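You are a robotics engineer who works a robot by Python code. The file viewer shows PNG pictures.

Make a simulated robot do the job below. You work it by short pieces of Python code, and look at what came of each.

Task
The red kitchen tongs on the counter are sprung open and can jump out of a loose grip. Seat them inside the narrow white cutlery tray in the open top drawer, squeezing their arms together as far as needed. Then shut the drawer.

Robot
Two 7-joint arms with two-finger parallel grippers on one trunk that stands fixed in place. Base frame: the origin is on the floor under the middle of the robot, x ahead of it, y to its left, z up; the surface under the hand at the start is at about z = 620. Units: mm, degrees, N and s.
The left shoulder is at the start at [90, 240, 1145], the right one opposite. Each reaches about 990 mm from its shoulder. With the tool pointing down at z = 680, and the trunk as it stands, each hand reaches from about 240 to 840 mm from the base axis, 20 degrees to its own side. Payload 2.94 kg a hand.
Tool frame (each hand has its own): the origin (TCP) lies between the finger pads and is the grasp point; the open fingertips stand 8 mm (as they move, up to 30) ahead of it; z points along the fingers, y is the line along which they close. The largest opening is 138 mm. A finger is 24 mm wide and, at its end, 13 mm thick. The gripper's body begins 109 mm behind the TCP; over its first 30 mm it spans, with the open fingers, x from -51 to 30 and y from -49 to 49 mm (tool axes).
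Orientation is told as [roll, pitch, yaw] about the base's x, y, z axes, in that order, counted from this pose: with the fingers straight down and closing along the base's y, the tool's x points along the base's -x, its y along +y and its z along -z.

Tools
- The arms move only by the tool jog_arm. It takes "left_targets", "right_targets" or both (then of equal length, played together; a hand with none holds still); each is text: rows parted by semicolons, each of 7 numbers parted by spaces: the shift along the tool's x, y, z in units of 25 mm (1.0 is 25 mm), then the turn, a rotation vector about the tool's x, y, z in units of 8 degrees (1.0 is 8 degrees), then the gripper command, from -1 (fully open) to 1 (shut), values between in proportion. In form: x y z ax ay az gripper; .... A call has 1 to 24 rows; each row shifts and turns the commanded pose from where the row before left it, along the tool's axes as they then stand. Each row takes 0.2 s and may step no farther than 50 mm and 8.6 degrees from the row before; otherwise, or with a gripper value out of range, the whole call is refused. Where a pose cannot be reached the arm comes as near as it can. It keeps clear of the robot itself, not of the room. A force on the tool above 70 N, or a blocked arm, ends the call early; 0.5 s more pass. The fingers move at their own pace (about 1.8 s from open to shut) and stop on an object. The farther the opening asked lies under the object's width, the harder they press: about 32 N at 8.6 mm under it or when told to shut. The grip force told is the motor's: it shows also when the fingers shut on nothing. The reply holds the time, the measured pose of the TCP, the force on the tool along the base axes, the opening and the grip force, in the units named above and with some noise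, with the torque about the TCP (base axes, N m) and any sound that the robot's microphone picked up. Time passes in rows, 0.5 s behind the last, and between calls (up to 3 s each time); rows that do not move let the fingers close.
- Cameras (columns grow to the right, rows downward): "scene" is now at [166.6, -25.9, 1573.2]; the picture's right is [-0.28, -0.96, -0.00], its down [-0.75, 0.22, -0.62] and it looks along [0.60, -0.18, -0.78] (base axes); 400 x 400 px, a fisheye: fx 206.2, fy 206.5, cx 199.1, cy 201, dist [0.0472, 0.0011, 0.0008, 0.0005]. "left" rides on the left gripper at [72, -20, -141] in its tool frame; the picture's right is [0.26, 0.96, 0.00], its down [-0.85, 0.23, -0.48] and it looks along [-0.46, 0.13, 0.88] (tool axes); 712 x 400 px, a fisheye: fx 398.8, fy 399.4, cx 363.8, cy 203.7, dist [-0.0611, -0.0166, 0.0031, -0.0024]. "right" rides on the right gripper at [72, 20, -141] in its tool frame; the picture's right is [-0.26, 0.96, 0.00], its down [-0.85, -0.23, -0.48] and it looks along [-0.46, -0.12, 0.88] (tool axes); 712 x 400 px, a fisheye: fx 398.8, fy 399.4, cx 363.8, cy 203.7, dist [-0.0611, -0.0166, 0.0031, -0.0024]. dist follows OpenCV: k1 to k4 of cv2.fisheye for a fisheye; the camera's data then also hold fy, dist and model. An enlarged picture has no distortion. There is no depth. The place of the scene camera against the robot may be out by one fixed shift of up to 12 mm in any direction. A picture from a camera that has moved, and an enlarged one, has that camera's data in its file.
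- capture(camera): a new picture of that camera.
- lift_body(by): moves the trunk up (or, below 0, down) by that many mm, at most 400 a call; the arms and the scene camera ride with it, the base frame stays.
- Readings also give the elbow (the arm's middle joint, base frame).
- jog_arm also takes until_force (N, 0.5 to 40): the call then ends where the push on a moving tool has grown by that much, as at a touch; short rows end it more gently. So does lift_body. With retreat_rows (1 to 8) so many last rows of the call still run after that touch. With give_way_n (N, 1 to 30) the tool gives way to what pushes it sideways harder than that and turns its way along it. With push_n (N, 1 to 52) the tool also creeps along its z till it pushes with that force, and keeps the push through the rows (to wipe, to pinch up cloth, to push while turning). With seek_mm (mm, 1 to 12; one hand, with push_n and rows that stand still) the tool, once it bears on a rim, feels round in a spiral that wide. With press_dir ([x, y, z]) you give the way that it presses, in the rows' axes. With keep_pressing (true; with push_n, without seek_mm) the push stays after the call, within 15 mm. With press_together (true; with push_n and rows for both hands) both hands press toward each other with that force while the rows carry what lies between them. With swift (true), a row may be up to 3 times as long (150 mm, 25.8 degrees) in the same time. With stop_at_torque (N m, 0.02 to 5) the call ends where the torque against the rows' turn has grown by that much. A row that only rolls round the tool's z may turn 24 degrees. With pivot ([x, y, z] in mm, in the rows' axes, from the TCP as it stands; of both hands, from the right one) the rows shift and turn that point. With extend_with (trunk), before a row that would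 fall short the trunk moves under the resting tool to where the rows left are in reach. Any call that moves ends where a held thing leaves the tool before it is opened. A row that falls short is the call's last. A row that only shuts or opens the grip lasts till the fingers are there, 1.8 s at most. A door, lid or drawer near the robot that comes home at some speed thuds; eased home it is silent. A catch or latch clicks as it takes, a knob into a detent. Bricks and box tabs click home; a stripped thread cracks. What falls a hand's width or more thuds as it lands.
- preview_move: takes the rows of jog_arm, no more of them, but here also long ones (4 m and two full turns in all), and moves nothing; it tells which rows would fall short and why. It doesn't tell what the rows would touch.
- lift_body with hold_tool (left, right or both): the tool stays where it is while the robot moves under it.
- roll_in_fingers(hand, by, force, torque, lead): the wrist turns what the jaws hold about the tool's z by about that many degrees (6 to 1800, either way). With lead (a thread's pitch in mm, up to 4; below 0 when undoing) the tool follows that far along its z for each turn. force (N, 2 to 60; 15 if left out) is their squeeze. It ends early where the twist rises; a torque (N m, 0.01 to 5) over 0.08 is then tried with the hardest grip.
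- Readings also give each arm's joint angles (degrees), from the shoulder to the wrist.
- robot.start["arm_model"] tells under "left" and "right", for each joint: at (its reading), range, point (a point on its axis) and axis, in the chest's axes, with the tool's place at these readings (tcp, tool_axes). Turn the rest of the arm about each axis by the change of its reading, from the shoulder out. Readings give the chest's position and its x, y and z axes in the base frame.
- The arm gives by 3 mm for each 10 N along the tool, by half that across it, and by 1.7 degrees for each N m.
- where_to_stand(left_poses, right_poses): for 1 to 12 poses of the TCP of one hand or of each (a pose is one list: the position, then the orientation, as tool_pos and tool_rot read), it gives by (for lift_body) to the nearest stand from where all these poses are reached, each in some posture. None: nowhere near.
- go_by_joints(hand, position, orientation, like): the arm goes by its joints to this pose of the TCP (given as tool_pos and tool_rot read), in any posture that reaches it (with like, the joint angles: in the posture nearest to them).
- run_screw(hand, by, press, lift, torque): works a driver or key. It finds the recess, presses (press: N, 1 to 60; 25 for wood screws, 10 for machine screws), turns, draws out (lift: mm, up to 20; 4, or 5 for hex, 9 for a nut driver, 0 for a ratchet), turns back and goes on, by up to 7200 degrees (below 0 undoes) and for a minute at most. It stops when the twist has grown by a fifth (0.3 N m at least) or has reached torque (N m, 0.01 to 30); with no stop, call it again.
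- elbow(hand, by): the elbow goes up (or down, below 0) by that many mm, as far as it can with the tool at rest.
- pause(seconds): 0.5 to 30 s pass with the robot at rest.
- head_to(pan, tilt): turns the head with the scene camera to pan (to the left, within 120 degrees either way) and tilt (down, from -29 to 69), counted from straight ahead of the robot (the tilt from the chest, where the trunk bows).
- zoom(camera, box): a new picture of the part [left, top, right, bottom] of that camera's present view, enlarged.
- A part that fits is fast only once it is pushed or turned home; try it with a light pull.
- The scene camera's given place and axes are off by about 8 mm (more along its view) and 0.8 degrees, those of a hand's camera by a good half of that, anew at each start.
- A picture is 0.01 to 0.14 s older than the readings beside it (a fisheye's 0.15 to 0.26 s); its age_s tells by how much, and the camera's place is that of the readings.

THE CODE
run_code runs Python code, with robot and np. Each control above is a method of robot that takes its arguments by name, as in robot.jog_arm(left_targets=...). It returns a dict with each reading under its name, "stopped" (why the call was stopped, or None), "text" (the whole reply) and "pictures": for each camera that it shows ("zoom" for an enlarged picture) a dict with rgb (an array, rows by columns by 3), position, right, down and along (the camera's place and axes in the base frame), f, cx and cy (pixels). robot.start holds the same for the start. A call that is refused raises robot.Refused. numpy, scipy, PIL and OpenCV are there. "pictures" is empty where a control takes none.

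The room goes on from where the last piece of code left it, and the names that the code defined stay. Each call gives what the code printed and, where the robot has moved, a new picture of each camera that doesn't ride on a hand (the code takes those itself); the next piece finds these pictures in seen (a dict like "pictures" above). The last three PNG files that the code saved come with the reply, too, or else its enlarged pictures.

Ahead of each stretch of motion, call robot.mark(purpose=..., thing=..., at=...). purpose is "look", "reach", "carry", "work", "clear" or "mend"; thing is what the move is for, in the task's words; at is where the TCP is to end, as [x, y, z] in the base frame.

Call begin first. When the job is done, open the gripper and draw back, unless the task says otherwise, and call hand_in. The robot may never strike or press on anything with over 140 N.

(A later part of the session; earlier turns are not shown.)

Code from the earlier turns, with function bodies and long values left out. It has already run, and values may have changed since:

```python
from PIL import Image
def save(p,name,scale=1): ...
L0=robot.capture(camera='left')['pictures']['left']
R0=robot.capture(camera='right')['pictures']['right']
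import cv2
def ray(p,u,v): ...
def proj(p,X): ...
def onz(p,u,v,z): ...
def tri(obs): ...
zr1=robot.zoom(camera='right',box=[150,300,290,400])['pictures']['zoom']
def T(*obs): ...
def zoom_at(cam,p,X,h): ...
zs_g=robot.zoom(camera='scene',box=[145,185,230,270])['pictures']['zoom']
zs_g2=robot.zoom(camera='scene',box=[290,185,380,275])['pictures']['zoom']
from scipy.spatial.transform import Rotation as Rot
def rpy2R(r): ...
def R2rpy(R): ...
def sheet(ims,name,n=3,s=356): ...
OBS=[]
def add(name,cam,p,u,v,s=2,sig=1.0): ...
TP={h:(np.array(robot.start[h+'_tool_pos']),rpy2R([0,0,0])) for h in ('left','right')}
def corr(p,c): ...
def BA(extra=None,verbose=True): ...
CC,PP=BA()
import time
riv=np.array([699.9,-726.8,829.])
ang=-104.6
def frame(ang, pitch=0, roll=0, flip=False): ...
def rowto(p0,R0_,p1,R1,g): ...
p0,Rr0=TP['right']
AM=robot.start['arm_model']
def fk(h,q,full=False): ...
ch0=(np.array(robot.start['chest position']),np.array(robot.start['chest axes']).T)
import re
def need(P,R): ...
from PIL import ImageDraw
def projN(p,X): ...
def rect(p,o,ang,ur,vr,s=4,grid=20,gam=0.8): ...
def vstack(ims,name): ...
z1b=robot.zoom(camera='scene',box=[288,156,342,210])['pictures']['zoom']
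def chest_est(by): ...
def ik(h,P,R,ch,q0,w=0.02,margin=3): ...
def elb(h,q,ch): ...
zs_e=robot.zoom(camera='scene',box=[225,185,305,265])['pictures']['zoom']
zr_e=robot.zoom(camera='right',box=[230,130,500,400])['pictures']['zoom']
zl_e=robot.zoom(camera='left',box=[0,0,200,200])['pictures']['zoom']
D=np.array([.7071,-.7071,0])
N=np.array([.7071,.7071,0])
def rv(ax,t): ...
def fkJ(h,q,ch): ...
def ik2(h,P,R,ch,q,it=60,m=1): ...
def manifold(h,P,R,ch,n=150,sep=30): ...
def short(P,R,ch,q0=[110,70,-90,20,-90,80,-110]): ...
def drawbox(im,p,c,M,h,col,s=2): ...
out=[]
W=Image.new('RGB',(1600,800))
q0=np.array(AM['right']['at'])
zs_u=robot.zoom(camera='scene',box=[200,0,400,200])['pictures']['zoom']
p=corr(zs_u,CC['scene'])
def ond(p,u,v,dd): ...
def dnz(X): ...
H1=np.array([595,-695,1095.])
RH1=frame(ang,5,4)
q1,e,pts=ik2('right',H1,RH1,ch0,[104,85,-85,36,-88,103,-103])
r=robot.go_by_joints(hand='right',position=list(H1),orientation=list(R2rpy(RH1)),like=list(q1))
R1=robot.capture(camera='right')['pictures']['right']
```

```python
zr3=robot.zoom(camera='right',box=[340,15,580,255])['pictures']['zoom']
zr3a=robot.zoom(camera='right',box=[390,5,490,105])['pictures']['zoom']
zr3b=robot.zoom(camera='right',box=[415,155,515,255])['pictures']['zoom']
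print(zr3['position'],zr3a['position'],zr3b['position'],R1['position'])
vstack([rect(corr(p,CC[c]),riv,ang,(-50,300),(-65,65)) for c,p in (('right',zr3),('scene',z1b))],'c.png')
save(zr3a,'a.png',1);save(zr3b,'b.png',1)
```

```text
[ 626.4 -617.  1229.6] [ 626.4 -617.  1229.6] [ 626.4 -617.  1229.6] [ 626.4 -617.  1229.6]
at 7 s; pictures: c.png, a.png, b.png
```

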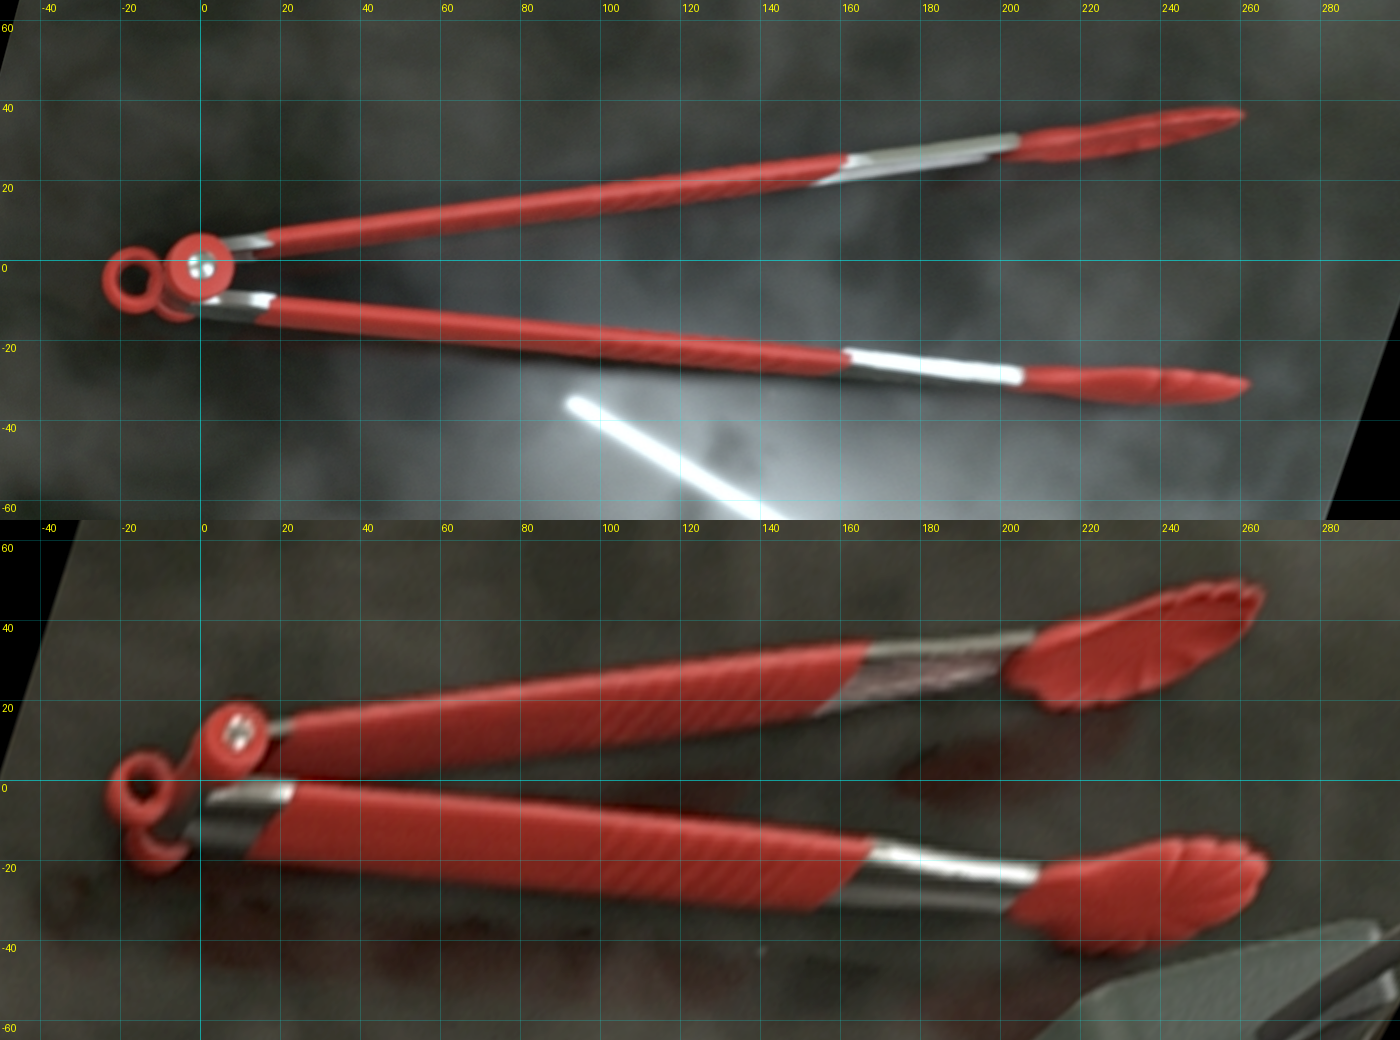

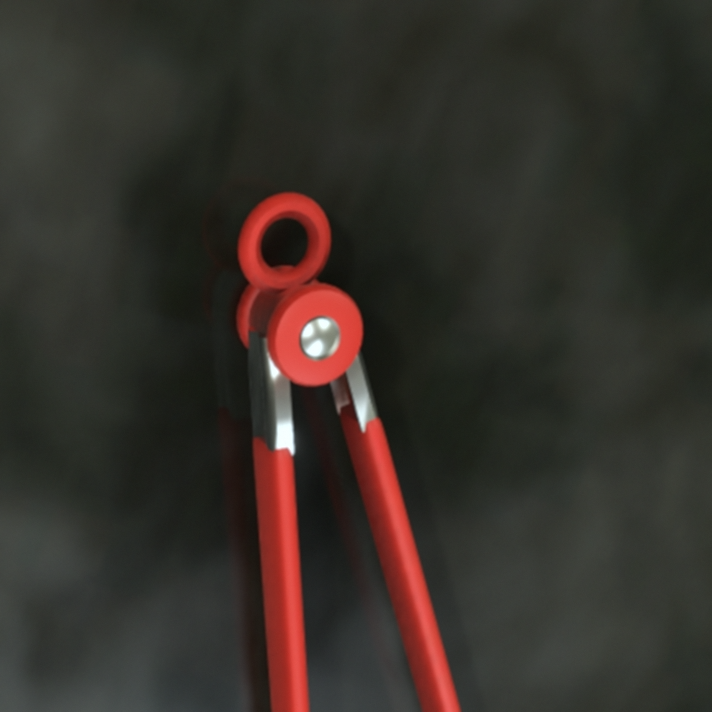

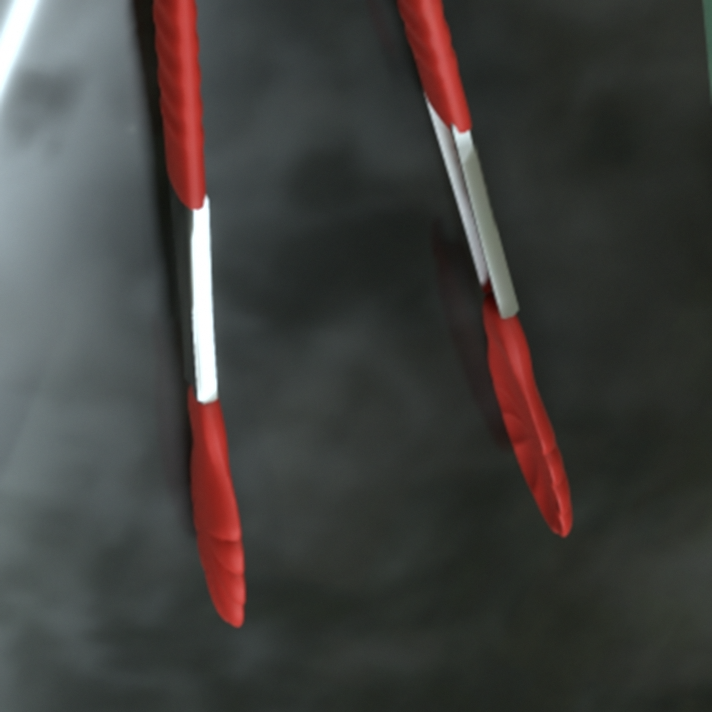

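```python
add('rivet','right',zr3a,320,338,1,2.5);add('ring','right',zr3a,284.5,241.5,1,2.5)
add('nearRedStartTop','right',zr3a,293,454,1,5);add('farRedEndTop','right',zr3b,463,131,1,5);add('nearRedEndTop','right',zr3b,201,207,1,8)
# counter texture matches between views
def texmatch(name,X,views,half=22,s=2,sr=7):
    ims=[]
    for c,p in views:
        pc=corr(p,CC[c]);uv=proj(pc,X);H,W=p['rgb'].shape[:2]
        if not(25<uv[0]<W-25 and 25<uv[1]<H-25): ims.append(None);continue
        g=np.arange(-half-sr,half+sr+1e-6,1/s);U,V=np.meshgrid(g,g)
        mx,my=projN(pc,X+np.stack([U,V,0*U],-1))
        if mx.min()<0 or my.min()<0 or mx.max()>W-1 or my.max()>H-1: ims.append(None);continue
        rgb=cv2.remap(p['rgb'].astype(np.float32),mx.astype(np.float32),my.astype(np.float32),cv2.INTER_LINEAR)
        if (rgb[...,0]-rgb[...,1]).max()>22 or rgb.max()>130: ims.append(None);continue
        im=rgb.mean(-1);ims.append(cv2.GaussianBlur(im,(0,0),1.2*s)-cv2.GaussianBlur(im,(0,0),7*s))
    ok=[i for i,m in enumerate(ims) if m is not None]
    if len(ok)<2:return []
    i0=ok[0];T_=ims[i0][sr*s:-sr*s,sr*s:-sr*s];out=[(i0,X,1)]
    for i in ok[1:]:
        m=cv2.matchTemplate(ims[i],T_,cv2.TM_CCOEFF_NORMED);y,x=np.unravel_index(m.argmax(),m.shape)
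        if m.max()>.85 and 0<x<m.shape[1]-1 and 0<y<m.shape[0]-1:
            dx=.5*(m[y,x-1]-m[y,x+1])/(m[y,x-1]-2*m[y,x]+m[y,x+1]);dy=.5*(m[y-1,x]-m[y+1,x])/(m[y-1,x]-2*m[y,x]+m[y+1,x])
            out.append((i,X+[(x+dx)/s-sr,(y+dy)/s-sr,0],m.max()))
    if len(out)<2:return []
    for i,Y,sc in out:
        c,p=views[i];pc=corr(p,CC[c]);u,v=proj(pc,Y);OBS.append((name,c,p,u,v,0.5*p['f']/((Y-pc['position'])@pc['along'])))
    return out
zr3c=robot.zoom(camera='right',box=[160,0,420,260])['pictures']['zoom']
zs_c=robot.zoom(camera='scene',box=[262,160,342,240])['pictures']['zoom']
n=0
for dd in range(760,1150,60):
    for nn in range(-260,240,60):
        X=dd*D+nn*N+[0,0,815]
        o=texmatch('tx%d_%d'%(dd,nn),X,[('right',zr3),('right',zr3c),('scene',zs_c),('right',zr1),('right',zr_e),('left',zl_e),('scene',zs_e)])
        if o:
            if len({tuple(ob[2]['position']) for ob in OBS if ob[0]=='tx%d_%d'%(dd,nn)})<2: OBS[:]=[ob for ob in OBS if ob[0]!='tx%d_%d'%(dd,nn)];continue
            n+=1;print(dd,nn,[(i,(Y-X)[:2].round(1).tolist()) for i,Y,sc in o])
def extra(P):
    z=np.array([P[k][2] for k in P if k.startswith('tx')]);return list((z-z.mean())/.3)
t0=time.time();CC,PP=BA(extra,verbose=False);print(time.time()-t0)
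for k in CC:print(k,CC[k].round(2))
print({k:v.round(1).tolist() for k,v in PP.items() if not k.startswith('tx')});ZC=np.mean([PP[k][2] for k in PP if k.startswith('tx')]);print(ZC)
```

```text
760 -80 [(1, [0.0, 0.0]), (2, [-0.9, 0.9]), (4, [-1.4, -0.1]), (6, [-1.1, 0.9])]
760 -20 [(2, [0.0, 0.0]), (4, [-0.0, -0.9]), (5, [0.1, 0.0]), (6, [-0.1, -0.2])]
760 40 [(2, [0.0, 0.0]), (4, [-0.7, -0.7]), (5, [-0.5, -0.1]), (6, [-0.2, -0.0])]
760 100 [(5, [0.0, 0.0]), (6, [0.3, 0.3])]
820 -80 [(1, [0.0, 0.0]), (2, [-0.5, -0.0]), (4, [-1.0, -0.5]), (5, [-0.5, 0.3]), (6, [-0.6, -0.1])]
820 -20 [(2, [0.0, 0.0]), (4, [-0.2, -0.8]), (5, [-0.6, 0.1]), (6, [-0.2, -0.1])]
820 40 [(2, [0.0, 0.0]), (4, [-0.2, -0.7]), (5, [-0.5, -0.1]), (6, [-0.2, -0.1])]
880 -260 [(1, [0.0, 0.0]), (2, [-0.5, -0.5])]
880 -200 [(1, [0.0, 0.0]), (2, [-0.9, -0.9])]
880 -140 [(1, [0.0, 0.0]), (2, [-0.1, -0.3]), (5, [-0.6, 0.2])]
880 -80 [(1, [0.0, 0.0]), (2, [0.0, -0.5]), (3, [-0.6, -0.8]), (4, [-0.6, -0.8]), (5, [-0.6, -0.1])]
880 -20 [(1, [0.0, 0.0]), (2, [0.4, 0.0]), (4, [0.0, -0.7]), (5, [-0.3, 0.0]), (6, [0.3, -0.2])]
880 40 [(2, [0.0, 0.0]), (4, [-0.4, -0.4]), (5, [-0.6, -0.2]), (6, [-0.1, -0.1])]
880 100 [(4, [0.0, 0.0]), (6, [0.1, 1.0])]
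940 -260 [(1, [0.0, 0.0]), (2, [-0.7, -0.8])]
940 -200 [(1, [0.0, 0.0]), (2, [-0.3, -0.9])]
940 -140 [(1, [0.0, 0.0]), (2, [0.2, -0.9]), (5, [-0.5, -0.4])]
940 -80 [(1, [0.0, 0.0]), (2, [0.7, -0.8]), (3, [0.0, -1.2]), (5, [-0.2, -0.5])]
940 -20 [(1, [0.0, 0.0]), (2, [1.2, -0.7]), (3, [0.6, -1.1]), (4, [0.7, -1.1]), (5, [0.2, -0.5]), (6, [0.9, -0.8])]
940 40 [(2, [0.0, 0.0]), (4, [-0.8, -0.7]), (6, [-0.2, -0.1])]
940 100 [(2, [0.0, 0.0]), (4, [-0.9, -0.6])]
1000 -140 [(2, [0.0, 0.0]), (3, [-0.9, 0.3]), (5, [-1.0, 0.7])]
1000 40 [(2, [0.0, 0.0]), (4, [-0.8, -0.6])]
1000 100 [(2, [0.0, 0.0]), (4, [-0.6, -0.3])]
1060 40 [(2, [0.0, 0.0]), (4, [-0.7, -0.4])]
1060 100 [(2, [0.0, 0.0]), (4, [-0.9, -0.5])]
1120 -20 [(0, [0.0, 0.0]), (2, [2.8, -2.3]), (3, [1.6, -2.5])]
1120 40 [(2, [0.0, 0.0]), (3, [-1.0, -0.1])]
42.02071499824524
scene [  4.56   4.65 -16.18  -0.2   -0.41   0.24]
left [0.13 2.   9.55 0.1  0.47 0.  ]
right [ 4.96 -0.8  -0.81  0.65 -0.12 -0.29]
{'dfLi': [560.6, 22.7, 776.9], 'dfLo': [548.8, 34.6, 776.8], 'farRedEndTop': [683.0, -884.6, 834.8], 'flA': [445.3, 24.9, 0.0], 'flB': [874.6, 454.2, 0.0], 'flC': [444.7, 882.9, 0.1], 'hL': [355.4, -120.4, 706.2], 'hR': [262.7, -213.6, 706.1], 'nearRedEndTop': [636.2, -873.7, 834.6], 'nearRedStartTop': [686.1, -739.9, 834.4], 'rimL': [472.2, -330.9, 666.5], 'rimR': [404.1, -401.2, 666.3], 'ring': [700.1, -709.6, 826.8], 'rivet': [697.0, -723.5, 840.7], 'slotFL': [544.3, -444.3, 627.7], 'slotFR': [509.4, -477.8, 628.1], 'slotNL': [386.1, -276.6, 627.8], 'slotNR': [351.6, -308.7, 628.1], 'tabF_f': [458.4, -479.3, 653.2], 'tabF_n': [449.2, -469.4, 653.2], 'tabN_f': [355.5, -369.9, 653.2], 'tabN_n': [346.5, -360.2, 652.9]}
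810.4174822010857
at 7 s; pictures: 537_zoom.png, 538_zoom.png
```

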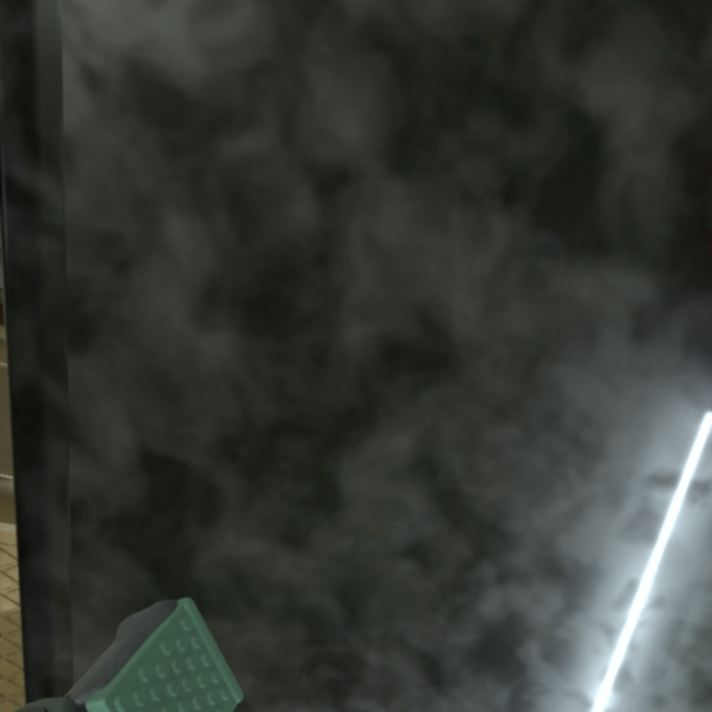

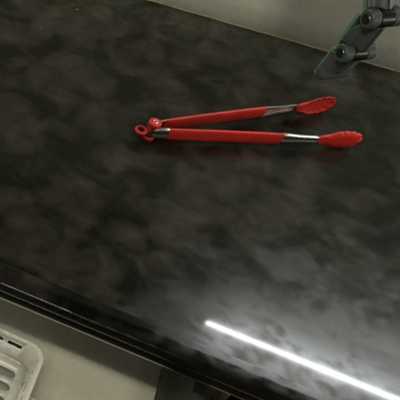

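```python
riv=np.array([697.0,-723.5,826.5])
pc=corr(zr3b,CC['right']);tn=onz(pc,237,627,828);tf=onz(pc,565,537,828);m=(tn+tf)/2-riv;ang=np.degrees(np.arctan2(m[1],m[0]));print(tn,tf,ang,np.linalg.norm(tn-riv),np.linalg.norm(tf-riv))
a=np.array([np.cos(np.radians(ang)),np.sin(np.radians(ang)),0]);an=np.array([-a[1],a[0],0])
def rectg(p,o,e1,e2,ur,vr,s=4,grid=20,gam=.8):
    U,V=np.meshgrid(np.arange(ur[0],ur[1],1/s),np.arange(vr[1],vr[0],-1/s))
    mx,my=projN(p,np.array(o,float)+U[...,None]*e1+V[...,None]*np.array(e2))
    im=cv2.remap(np.asarray(p['rgb']).astype(np.uint8),mx.astype(np.float32),my.astype(np.float32),cv2.INTER_CUBIC)
    im=Image.fromarray((255*(im/255)**gam).astype(np.uint8));d=ImageDraw.Draw(im,'RGBA')
    for u in range(int(np.ceil(ur[0]/grid))*grid,int(ur[1]),grid):
        x=(u-ur[0])*s;d.line([x,0,x,im.height],fill=(0,255,255,140 if u==0 else 50));d.text((x+2,2),str(u),fill=(255,255,0))
    for v in range(int(np.ceil(vr[0]/grid))*grid,int(vr[1]),grid):
        y=(vr[1]-v)*s;d.line([0,y,im.width,y],fill=(0,255,255,140 if v==0 else 50));d.text((2,y+2),str(v),fill=(255,255,0))
    return im
Z=np.array([0,0,1.])
def unit(v):return v/np.linalg.norm(v)
on=riv-an*6;of=riv+an*4
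vstack([rect(corr(zr3,CC['right']),riv,ang,(-50,300),(-50,50)),
 rectg(corr(z1b,CC['scene']),on,unit((tn-on)*[1,1,0]),Z,(-50,300),(-30,30),grid=10),
 rectg(corr(z1b,CC['scene']),of,unit((tf-of)*[1,1,0]),Z,(-50,300),(-30,30),grid=10),
 rectg(corr(zr1,CC['right']),on,unit((tn-on)*[1,1,0]),Z,(-50,300),(-50,30),grid=10)],'a.png')
```

```text
[ 604.71370818 -971.33033838  828.        ] [ 670.18753986 -987.23385737  828.        ] -103.10574090353877 264.4596118154215 265.0975396780663
at 7 s; pictures: a.png
```

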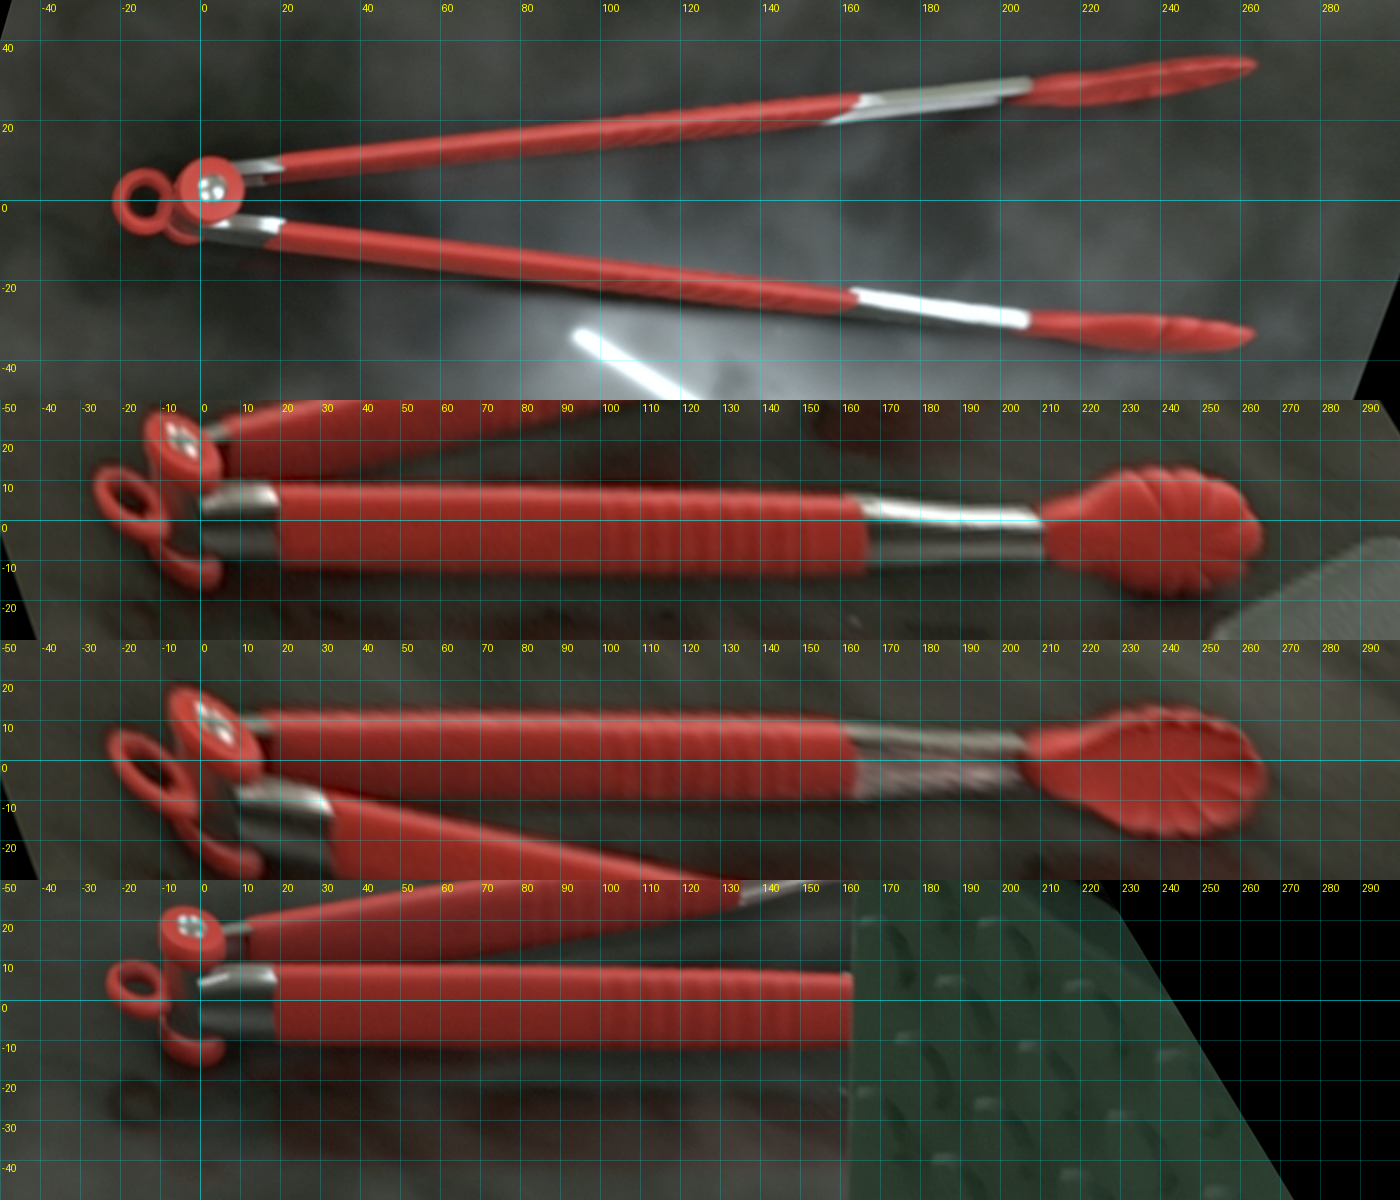

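```python
robot.mark(purpose='reach',thing='red kitchen tongs',at=[674,-814,843])
r=robot.lift_body(by=-130);print(r['text']);ST=r
```

```text
t: 9.0
left_tool_pos: [424.3, -77.5, 962.2]
left_tool_rot: [-0.1, -0.1, 0.1]
left_wrist_force: [-0.8, 0.7, 0.2]
left_ft_torque: [0.0, 0.0, 0.03]
left_grip_width: 138.1
left_grip_force: 0.0
left_joint angles: [114.4, 28.7, -53.3, 97.6, -75.0, 109.5, -81.7]
left_elbow: [505.4, 238.5, 1097.5]
right_tool_pos: [595.1, -695.6, 966.6]
right_tool_rot: [4.0, -4.9, -104.8]
right_wrist_force: [0.0, 0.7, -0.5]
right_ft_torque: [-0.05, 0.02, -0.02]
right_grip_width: 137.9
right_grip_force: 0.1
right_joint angles: [91.9, 95.3, -55.7, 49.9, -95.3, 107.3, -98.6]
right_elbow: [270.8, -578.9, 1097.2]
trunk travel left (down, up): [-163.0, 572.0]
chest position: [93.2, 0.5, 992.5]
chest axes: [[0.9659, 0.0, -0.2588], [0.0001, 1.0, 0.0004], [0.2588, -0.0005, 0.9659]]
head pan, tilt: [-16.4, 51.5]
at 9 s; pictures: scene
```

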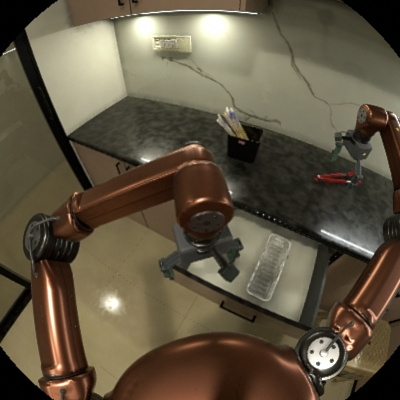

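```python
def chest_est(by):
    t=np.radians(7.34+(-by)/130*7.66)
    return np.array([360*np.sin(t),0,1121+by*.99]),Rot.from_euler('y',t).as_matrix()
def chest(r):return np.array(r['chest position']),Rot.from_matrix(np.array(r['chest axes']).T).as_matrix()
def pose(r,h='right'):return np.array(r[h+'_tool_pos']),rpy2R(r[h+'_tool_rot'])
P,R,J,pts=fkJ('right',ST['right_joint angles'],chest(ST));print(P,R2rpy(R))
for by in (-130,-170,-200,-230):
    for pitch,roll in ((20,0),(20,4),(20,6),(24,4),(24,6),(28,3)):
        Rg=frame(ang,pitch,roll);Pg=riv+a*105-Rg[:,2]*22
        q,e,pts=ik2('right',Pg,Rg,chest_est(by),ST['right_joint angles'])
        print(by,pitch,roll,q.round(),round(e,1),round(np.linalg.norm(pts[5]-pts[1])))
R2=robot.capture(camera='right')['pictures']['right'];save(R2,'a.png',2)
zr4=robot.zoom(camera='right',box=[340,10,640,310])['pictures']['zoom']
vstack([rect(corr(zr4,CC['right']),riv,ang,(-50,300),(-50,50)),rect(corr(zr3,CC['right']),riv,ang,(-50,300),(-50,50))],'b.png')
L2=robot.capture(camera='left')['pictures']['left'];save(L2,'c.png',1)
```

```text
[ 594.32922191 -694.0887366   967.00801279] [   3.94769318   -4.97623434 -104.83778431]
-130 20 0 [  85.   71.   -7.   18. -161.   95. -121.] 23.0 724
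-130 20 4 [  89.   70.  -10.   11. -161.   89. -122.] 16.6 724
-130 20 6 [  95.   72.  -62.    6. -113.   83. -121.] 0.3 722
-130 24 4 [  95.   71.  -63.    8. -117.   83. -118.] 0.2 721
-130 24 6 [  91.   76.  -62.   19. -114.   84. -113.] 0.1 714
-130 28 3 [  93.   73.  -64.   16. -119.   85. -113.] 0.3 717
-170 20 0 [ 103.   71.  -13.    3. -163.   91. -127.] 18.3 721
-170 20 4 [ 102.   72.  -34.    4. -146.   88. -124.] 1.7 723
-170 20 6 [  99.   78.  -60.   14. -116.   88. -118.] 0.1 718
-170 24 4 [  99.   77.  -61.   17. -119.   89. -116.] 0.1 716
-170 24 6 [  96.   80.  -61.   23. -117.   88. -112.] 0.0 709
-170 28 3 [  98.   78.  -62.   22. -121.   89. -112.] 0.1 711
-200 20 0 [ 108.   72.  -17.    3. -163.   93. -128.] 16.9 721
-200 20 4 [ 109.   74.  -54.    3. -130.   89. -125.] 0.5 723
-200 20 6 [ 103.   80.  -59.   17. -118.   91. -119.] 0.1 716
-200 24 4 [ 103.   80.  -60.   19. -121.   92. -117.] 0.1 714
-200 24 6 [ 100.   83.  -60.   25. -119.   91. -113.] 0.0 706
-200 28 3 [ 102.   81.  -61.   24. -123.   92. -113.] 0.0 708
-230 20 0 [ 114.   73.  -17.    3. -163.   95. -129.] 17.2 721
-230 20 4 [ 115.   76.  -60.    4. -127.   92. -126.] 0.3 723
-230 20 6 [ 108.   82.  -58.   17. -122.   94. -120.] 0.1 716
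-230 24 4 [ 108.   82.  -60.   20. -125.   95. -118.] 0.0 713
-230 24 6 [ 105.   85.  -59.   26. -122.   94. -114.] 0.0 706
-230 28 3 [ 106.   83.  -61.   26. -126.   95. -114.] 0.0 707
at 9 s; pictures: a.png, b.png, c.png
```

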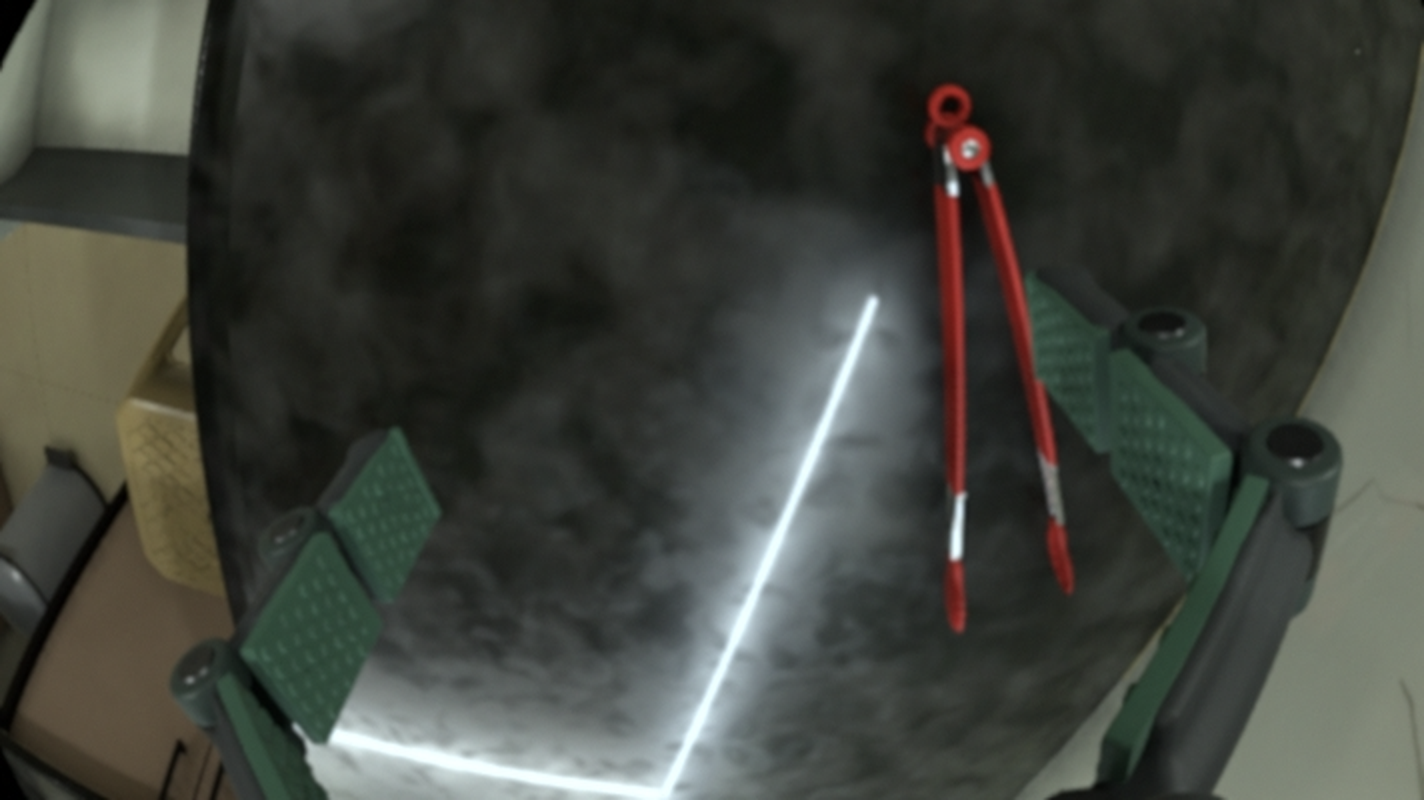

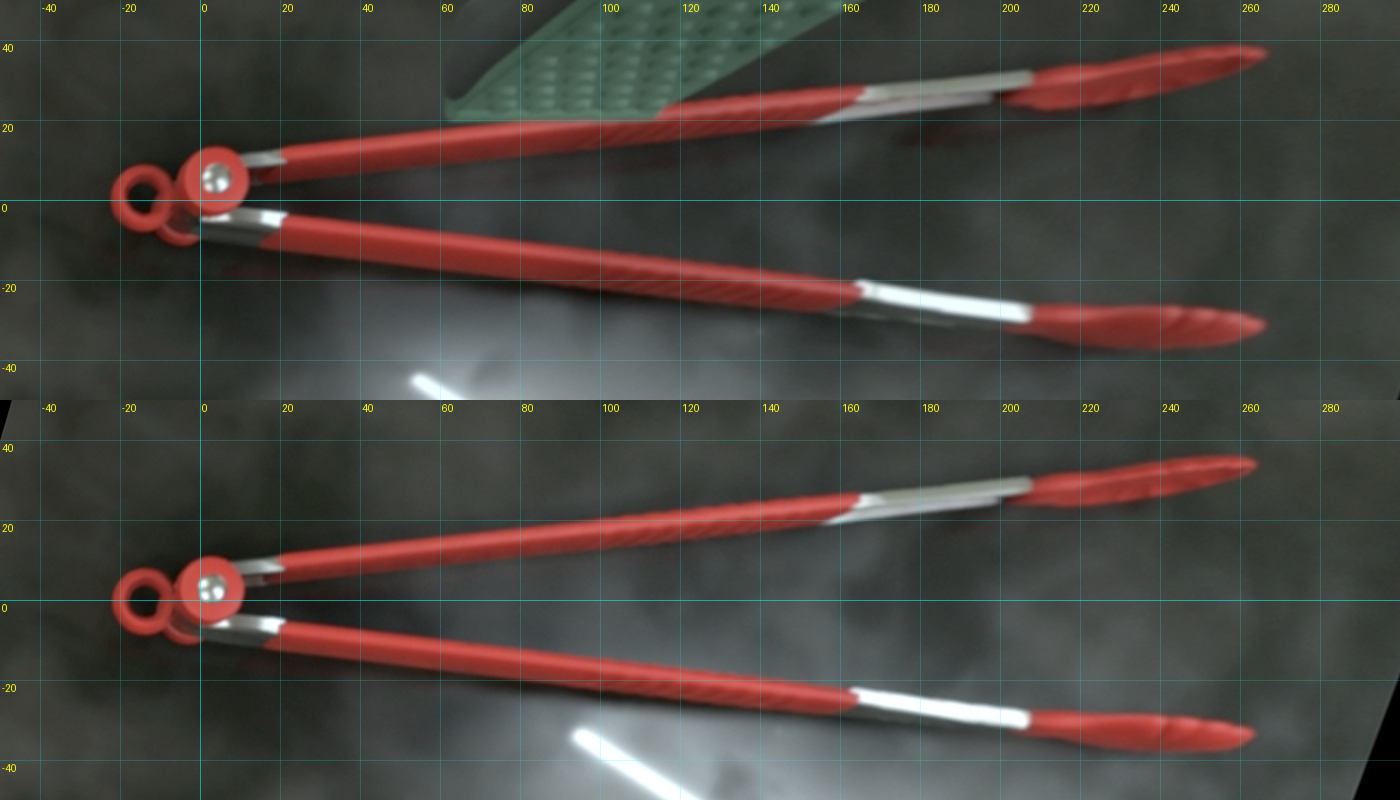

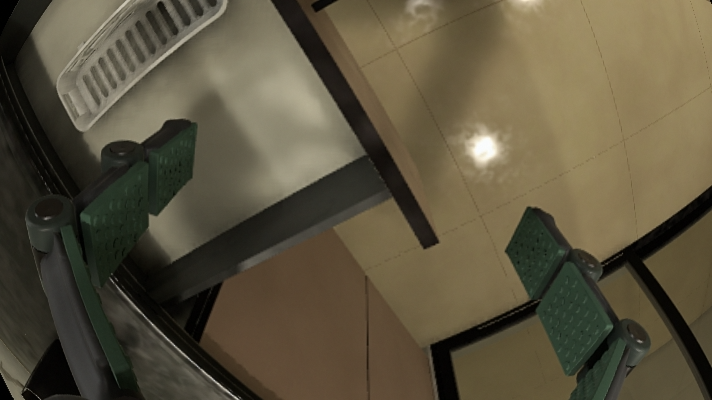

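```python
from scipy.spatial.transform import Slerp
from scipy.interpolate import PchipInterpolator
def gw(w):return float(np.clip(1-w/69,-1,1))
def rows_from(P0,R0_,seq):
    out=[]
    for P,R,g in seq:
        out.append(rowto(P0,R0_,P,R,g));P0,R0_=np.array(P),R
    return ';'.join(out)
def path(way,n,g,ease=True,knots=None):
    Ps=np.array([w[0] for w in way]);Rs=Rot.from_matrix([w[1] for w in way])
    if knots is None:
        L=np.linalg.norm(np.diff(Ps,axis=0),axis=1)+3*np.degrees((Rs[:-1].inv()*Rs[1:]).magnitude());knots=np.r_[0,np.cumsum(L)]/L.sum()
    t=np.arange(1,n+1)/n
    if ease:t=.35*t+.65*(3*t**2-2*t**3)
    t=np.clip(t,0,1)
    rv_=(Rs[0].inv()*Rs).as_rotvec()
    return [(P,(Rs[0]*Rot.from_rotvec(w)).as_matrix(),g) for P,w in zip(PchipInterpolator(knots,Ps)(t),PchipInterpolator(knots,rv_)(t))]
PITCH,ROLL,SG=25,5,100
Rg=frame(ang,PITCH,ROLL);Gc=riv+a*SG+an*.5;Gc[2]=827;Pg=Gc-Rg[:,2]*22
Ppre=Pg-Rg[:,2]*20+[0,0,22]
Pc,Rc=pose(ST)
seq=path([(Pc,Rc),(Ppre,Rg)],10,gw(66))
rows=rows_from(Pc,Rc,seq)
print(Pg,Ppre,robot.preview_move(right_targets=rows_from(Pc,Rc,seq+path([(Ppre,Rg),(Pg-[0,0,4],Rg)],4,gw(66))))['text'])
for P in (Ppre,Pg):print(ik2('right',P,Rg,chest(ST),ST['right_joint angles'])[:2])
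```

```text
[ 675.22779297 -811.55923088  846.86289827] [ 675.60570751 -802.96880469  886.92007852] every row is in reach
(array([  96.49261114,   75.58631701,  -62.23242858,   18.70023276, -118.97987478,   88.2648825 , -112.83142147]), np.float64(0.09752376502986221))
(array([  91.87249043,   75.1366487 ,  -62.50459861,   18.43237339, -115.80037255,   84.62639904, -112.07048791]), np.float64(0.0869872405789411))
at 9 s; pictures: scene
```

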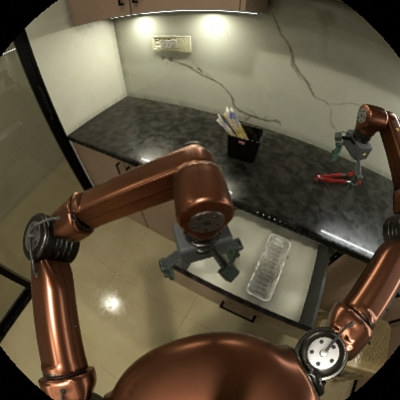

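```python
def show(r,h='right'):
    print('stopped',r['stopped'],'t',r['t'])
    for k in ('tool_pos','tool_rot','wrist_force','ft_torque','grip_width','grip_force','joint angles','elbow'):print(' ',k,r[h+'_'+k])
    print('  chest',r['chest position'])
    for l in r['text'].split('\n'):
        if not re.match(r'(t:|left_|right_|trunk|chest|head)',l) or 'mean' in l:print('  >',l)
robot.mark(purpose='reach',thing='red kitchen tongs',at=Pg.round().tolist())
ST=robot.jog_arm(right_targets=rows);show(ST);print(Ppre,R2rpy(Rg))
R3=robot.capture(camera='right')['pictures']['right'];save(R3,'a.png',2)
zr5=robot.zoom(camera='right',box=[160,0,560,400])['pictures']['zoom']
vstack([rect(corr(zr5,CC['right']),riv,ang,(-50,300),(-70,70))],'b.png')
zs=robot.zoom(camera='scene',box=[305,140,370,205])['pictures']['zoom'];save(zs,'c.png',2)
```

```text
stopped None t 11.6
  tool_pos [674.5, -803.0, 886.2]
  tool_rot [5.5, -24.8, -105.6]
  wrist_force [-0.3, -0.5, -0.2]
  ft_torque [0.02, 0.02, 0.03]
  grip_width 66.0
  grip_force 0.1
  joint angles [96.2, 76.5, -63.4, 20.6, -117.7, 88.6, -111.7]
  elbow [377.2, -522.5, 1071.8]
  chest [93.4, 0.5, 992.3]
  > right joints allow a turn about the tool's z of: [280.0, -60.0]
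[ 675.60570751 -802.96880469  886.92007852] [   5.51385206  -24.89837397 -105.43304025]
at 12 s; pictures: scene, a.png, b.png, c.png
```

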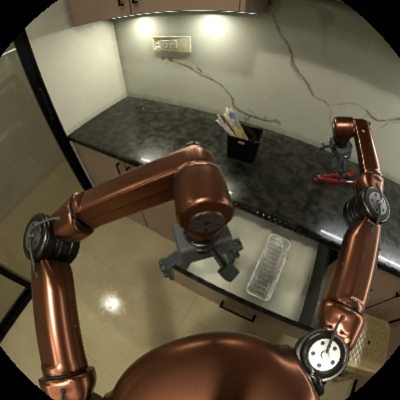

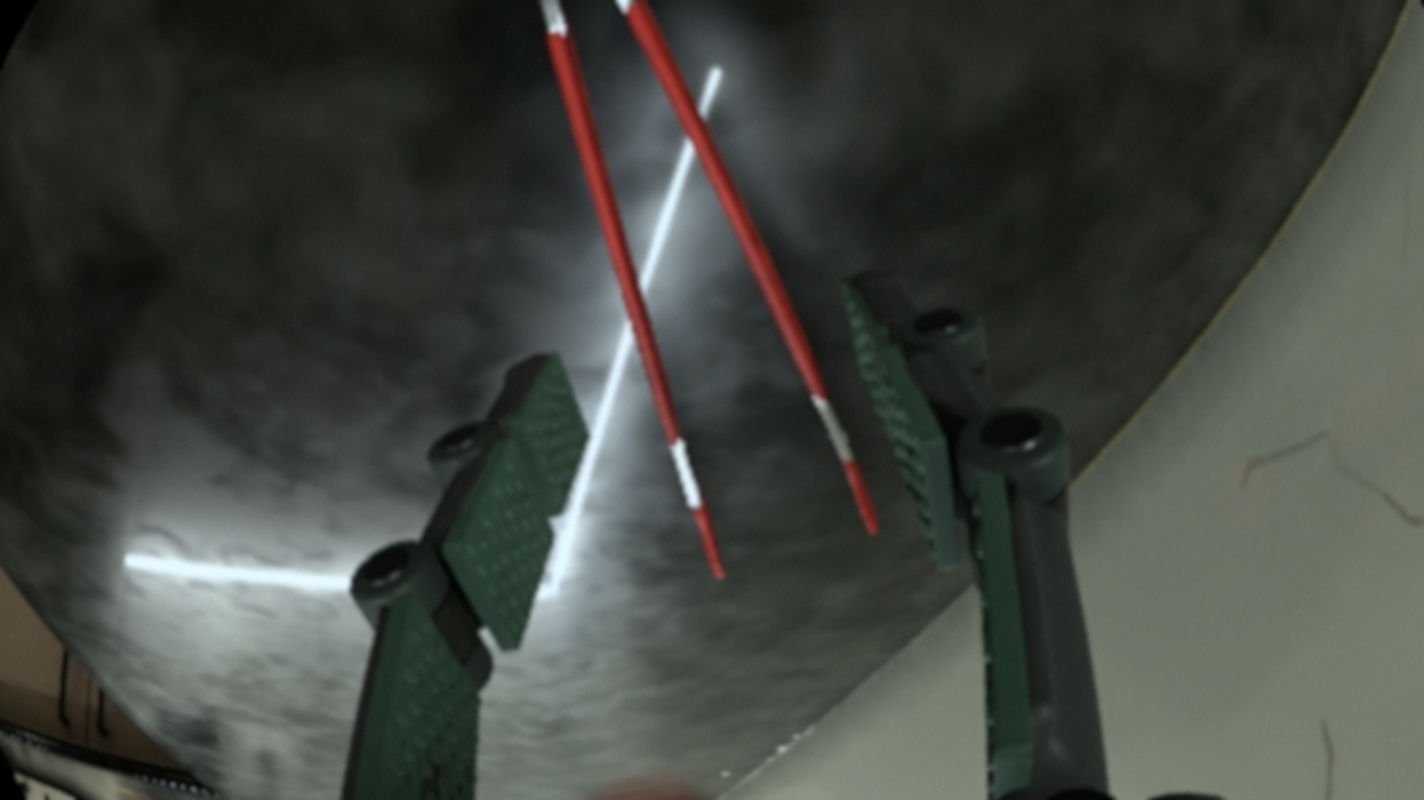

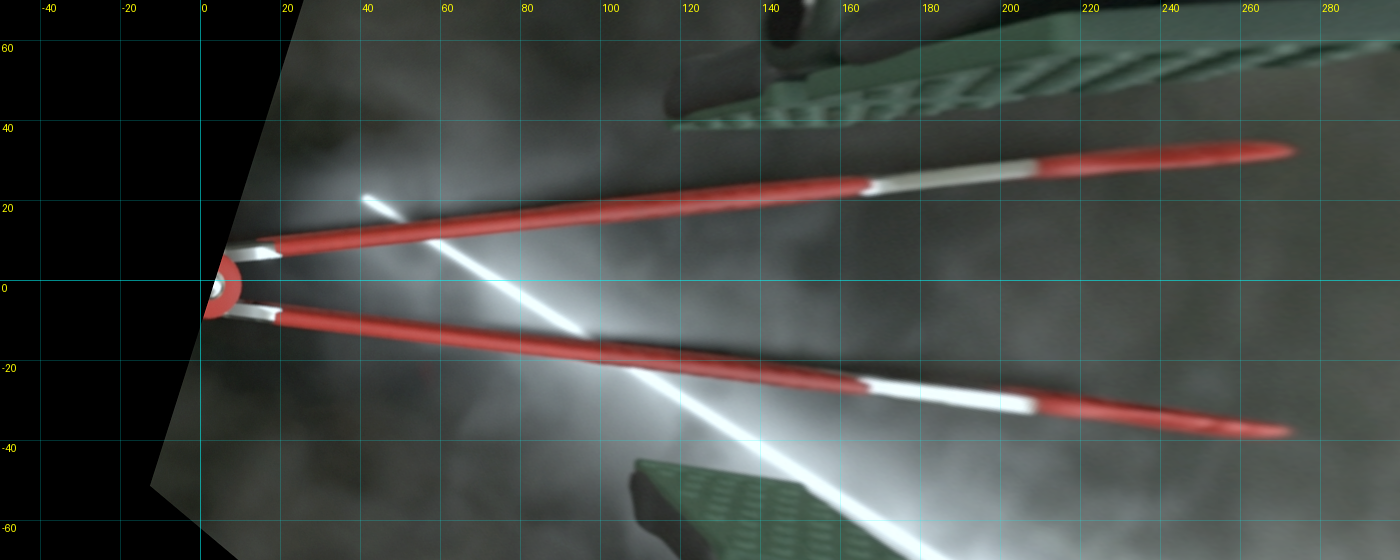

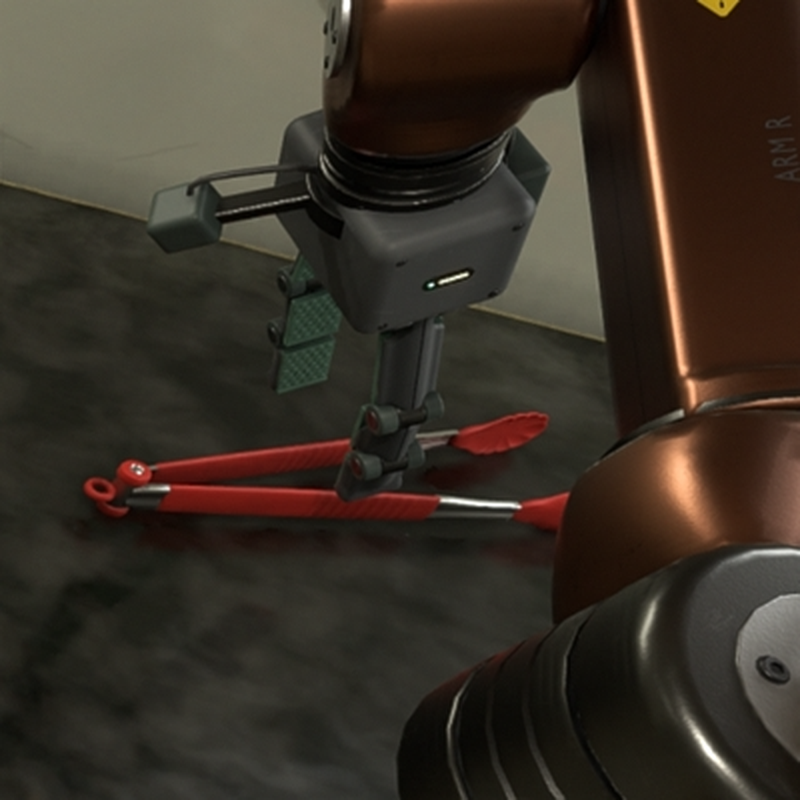

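```python
def ontool(p,r,u,v,axis,val,h='right'):
    P,R=pose(r,h);o,d=ray(p,u,v);o=R.T@(o-P);d=R.T@d;return (o+d*(val-o[axis])/d[axis]).round(1)
p=corr(R3,CC['right'])
print(ontool(p,ST,557/2,353/2,1,-33),ontool(p,ST,588/2,434/2,1,-33),ontool(p,ST,460/2,442/2,1,-47.8),ontool(p,ST,460/2,442/2,0,14),ontool(p,ST,938/2,321/2,0,14),ontool(p,ST,843/2,281/2,0,12))
p=corr(R0,CC['right']);s=robot.start
print(ontool(p,s,398/2,428/2,1,-69),ontool(p,s,441/2,513/2,1,-69),ontool(p,s,1161/2,323/2,0,14),ontool(p,s,1026/2,273/2,0,12))
```

```text
[ 12.6 -33.   25.1] [ -9.4 -33.   24.7] [ 12.3 -47.8  -8.7] [ 14.  -45.8 -12.4] [ 14.   47.7 -10.3] [12.  34.3 26.5]
[ 12.7 -69.    2.8] [-11.2 -69.    2.9] [ 14.   82.3 -33.7] [12.  70.2  4.4]
at 12 s; pictures: none, as the robot has not moved
```

```python
Pc,Rc=pose(ST)
Pg2=Pg-an*1.0+a*1.5
seq=path([(Pc,Rc),(np.r_[Pg2[:2],848],Rg)],8,gw(66),ease=False)
seq+=[(np.r_[Pg2[:2],z],Rg,gw(66)) for z in np.arange(846.8,837,-1.2)]
seq+=[(seq[-1][0]+[0,0,1.8],Rg,gw(66))]
ST=robot.jog_arm(right_targets=rows_from(Pc,Rc,seq),until_force=3,retreat_rows=1);show(ST);print(Pg2)
R4=robot.capture(camera='right')['pictures']['right'];save(R4,'a.png',2)
zs=robot.zoom(camera='scene',box=[305,145,370,210])['pictures']['zoom'];save(zs,'c.png',2)
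```

```text
stopped None t 15.6
  tool_pos [675.7, -810.1, 844.8]
  tool_rot [5.5, -24.9, -105.7]
  wrist_force [-0.1, -0.5, -0.1]
  ft_torque [0.01, -0.02, 0.02]
  grip_width 66.0
  grip_force 0.1
  joint angles [91.5, 75.5, -62.5, 19.4, -115.6, 84.8, -111.4]
  elbow [380.2, -527.5, 1050.3]
  chest [93.5, 0.5, 992.3]
  > right joints allow a turn about the tool's z of: [280.0, -60.0]
  > a touch in row 15; it went on from row 18
[ 673.91371638 -812.79341186  846.86289827]
at 16 s; pictures: scene, a.png, c.png
```

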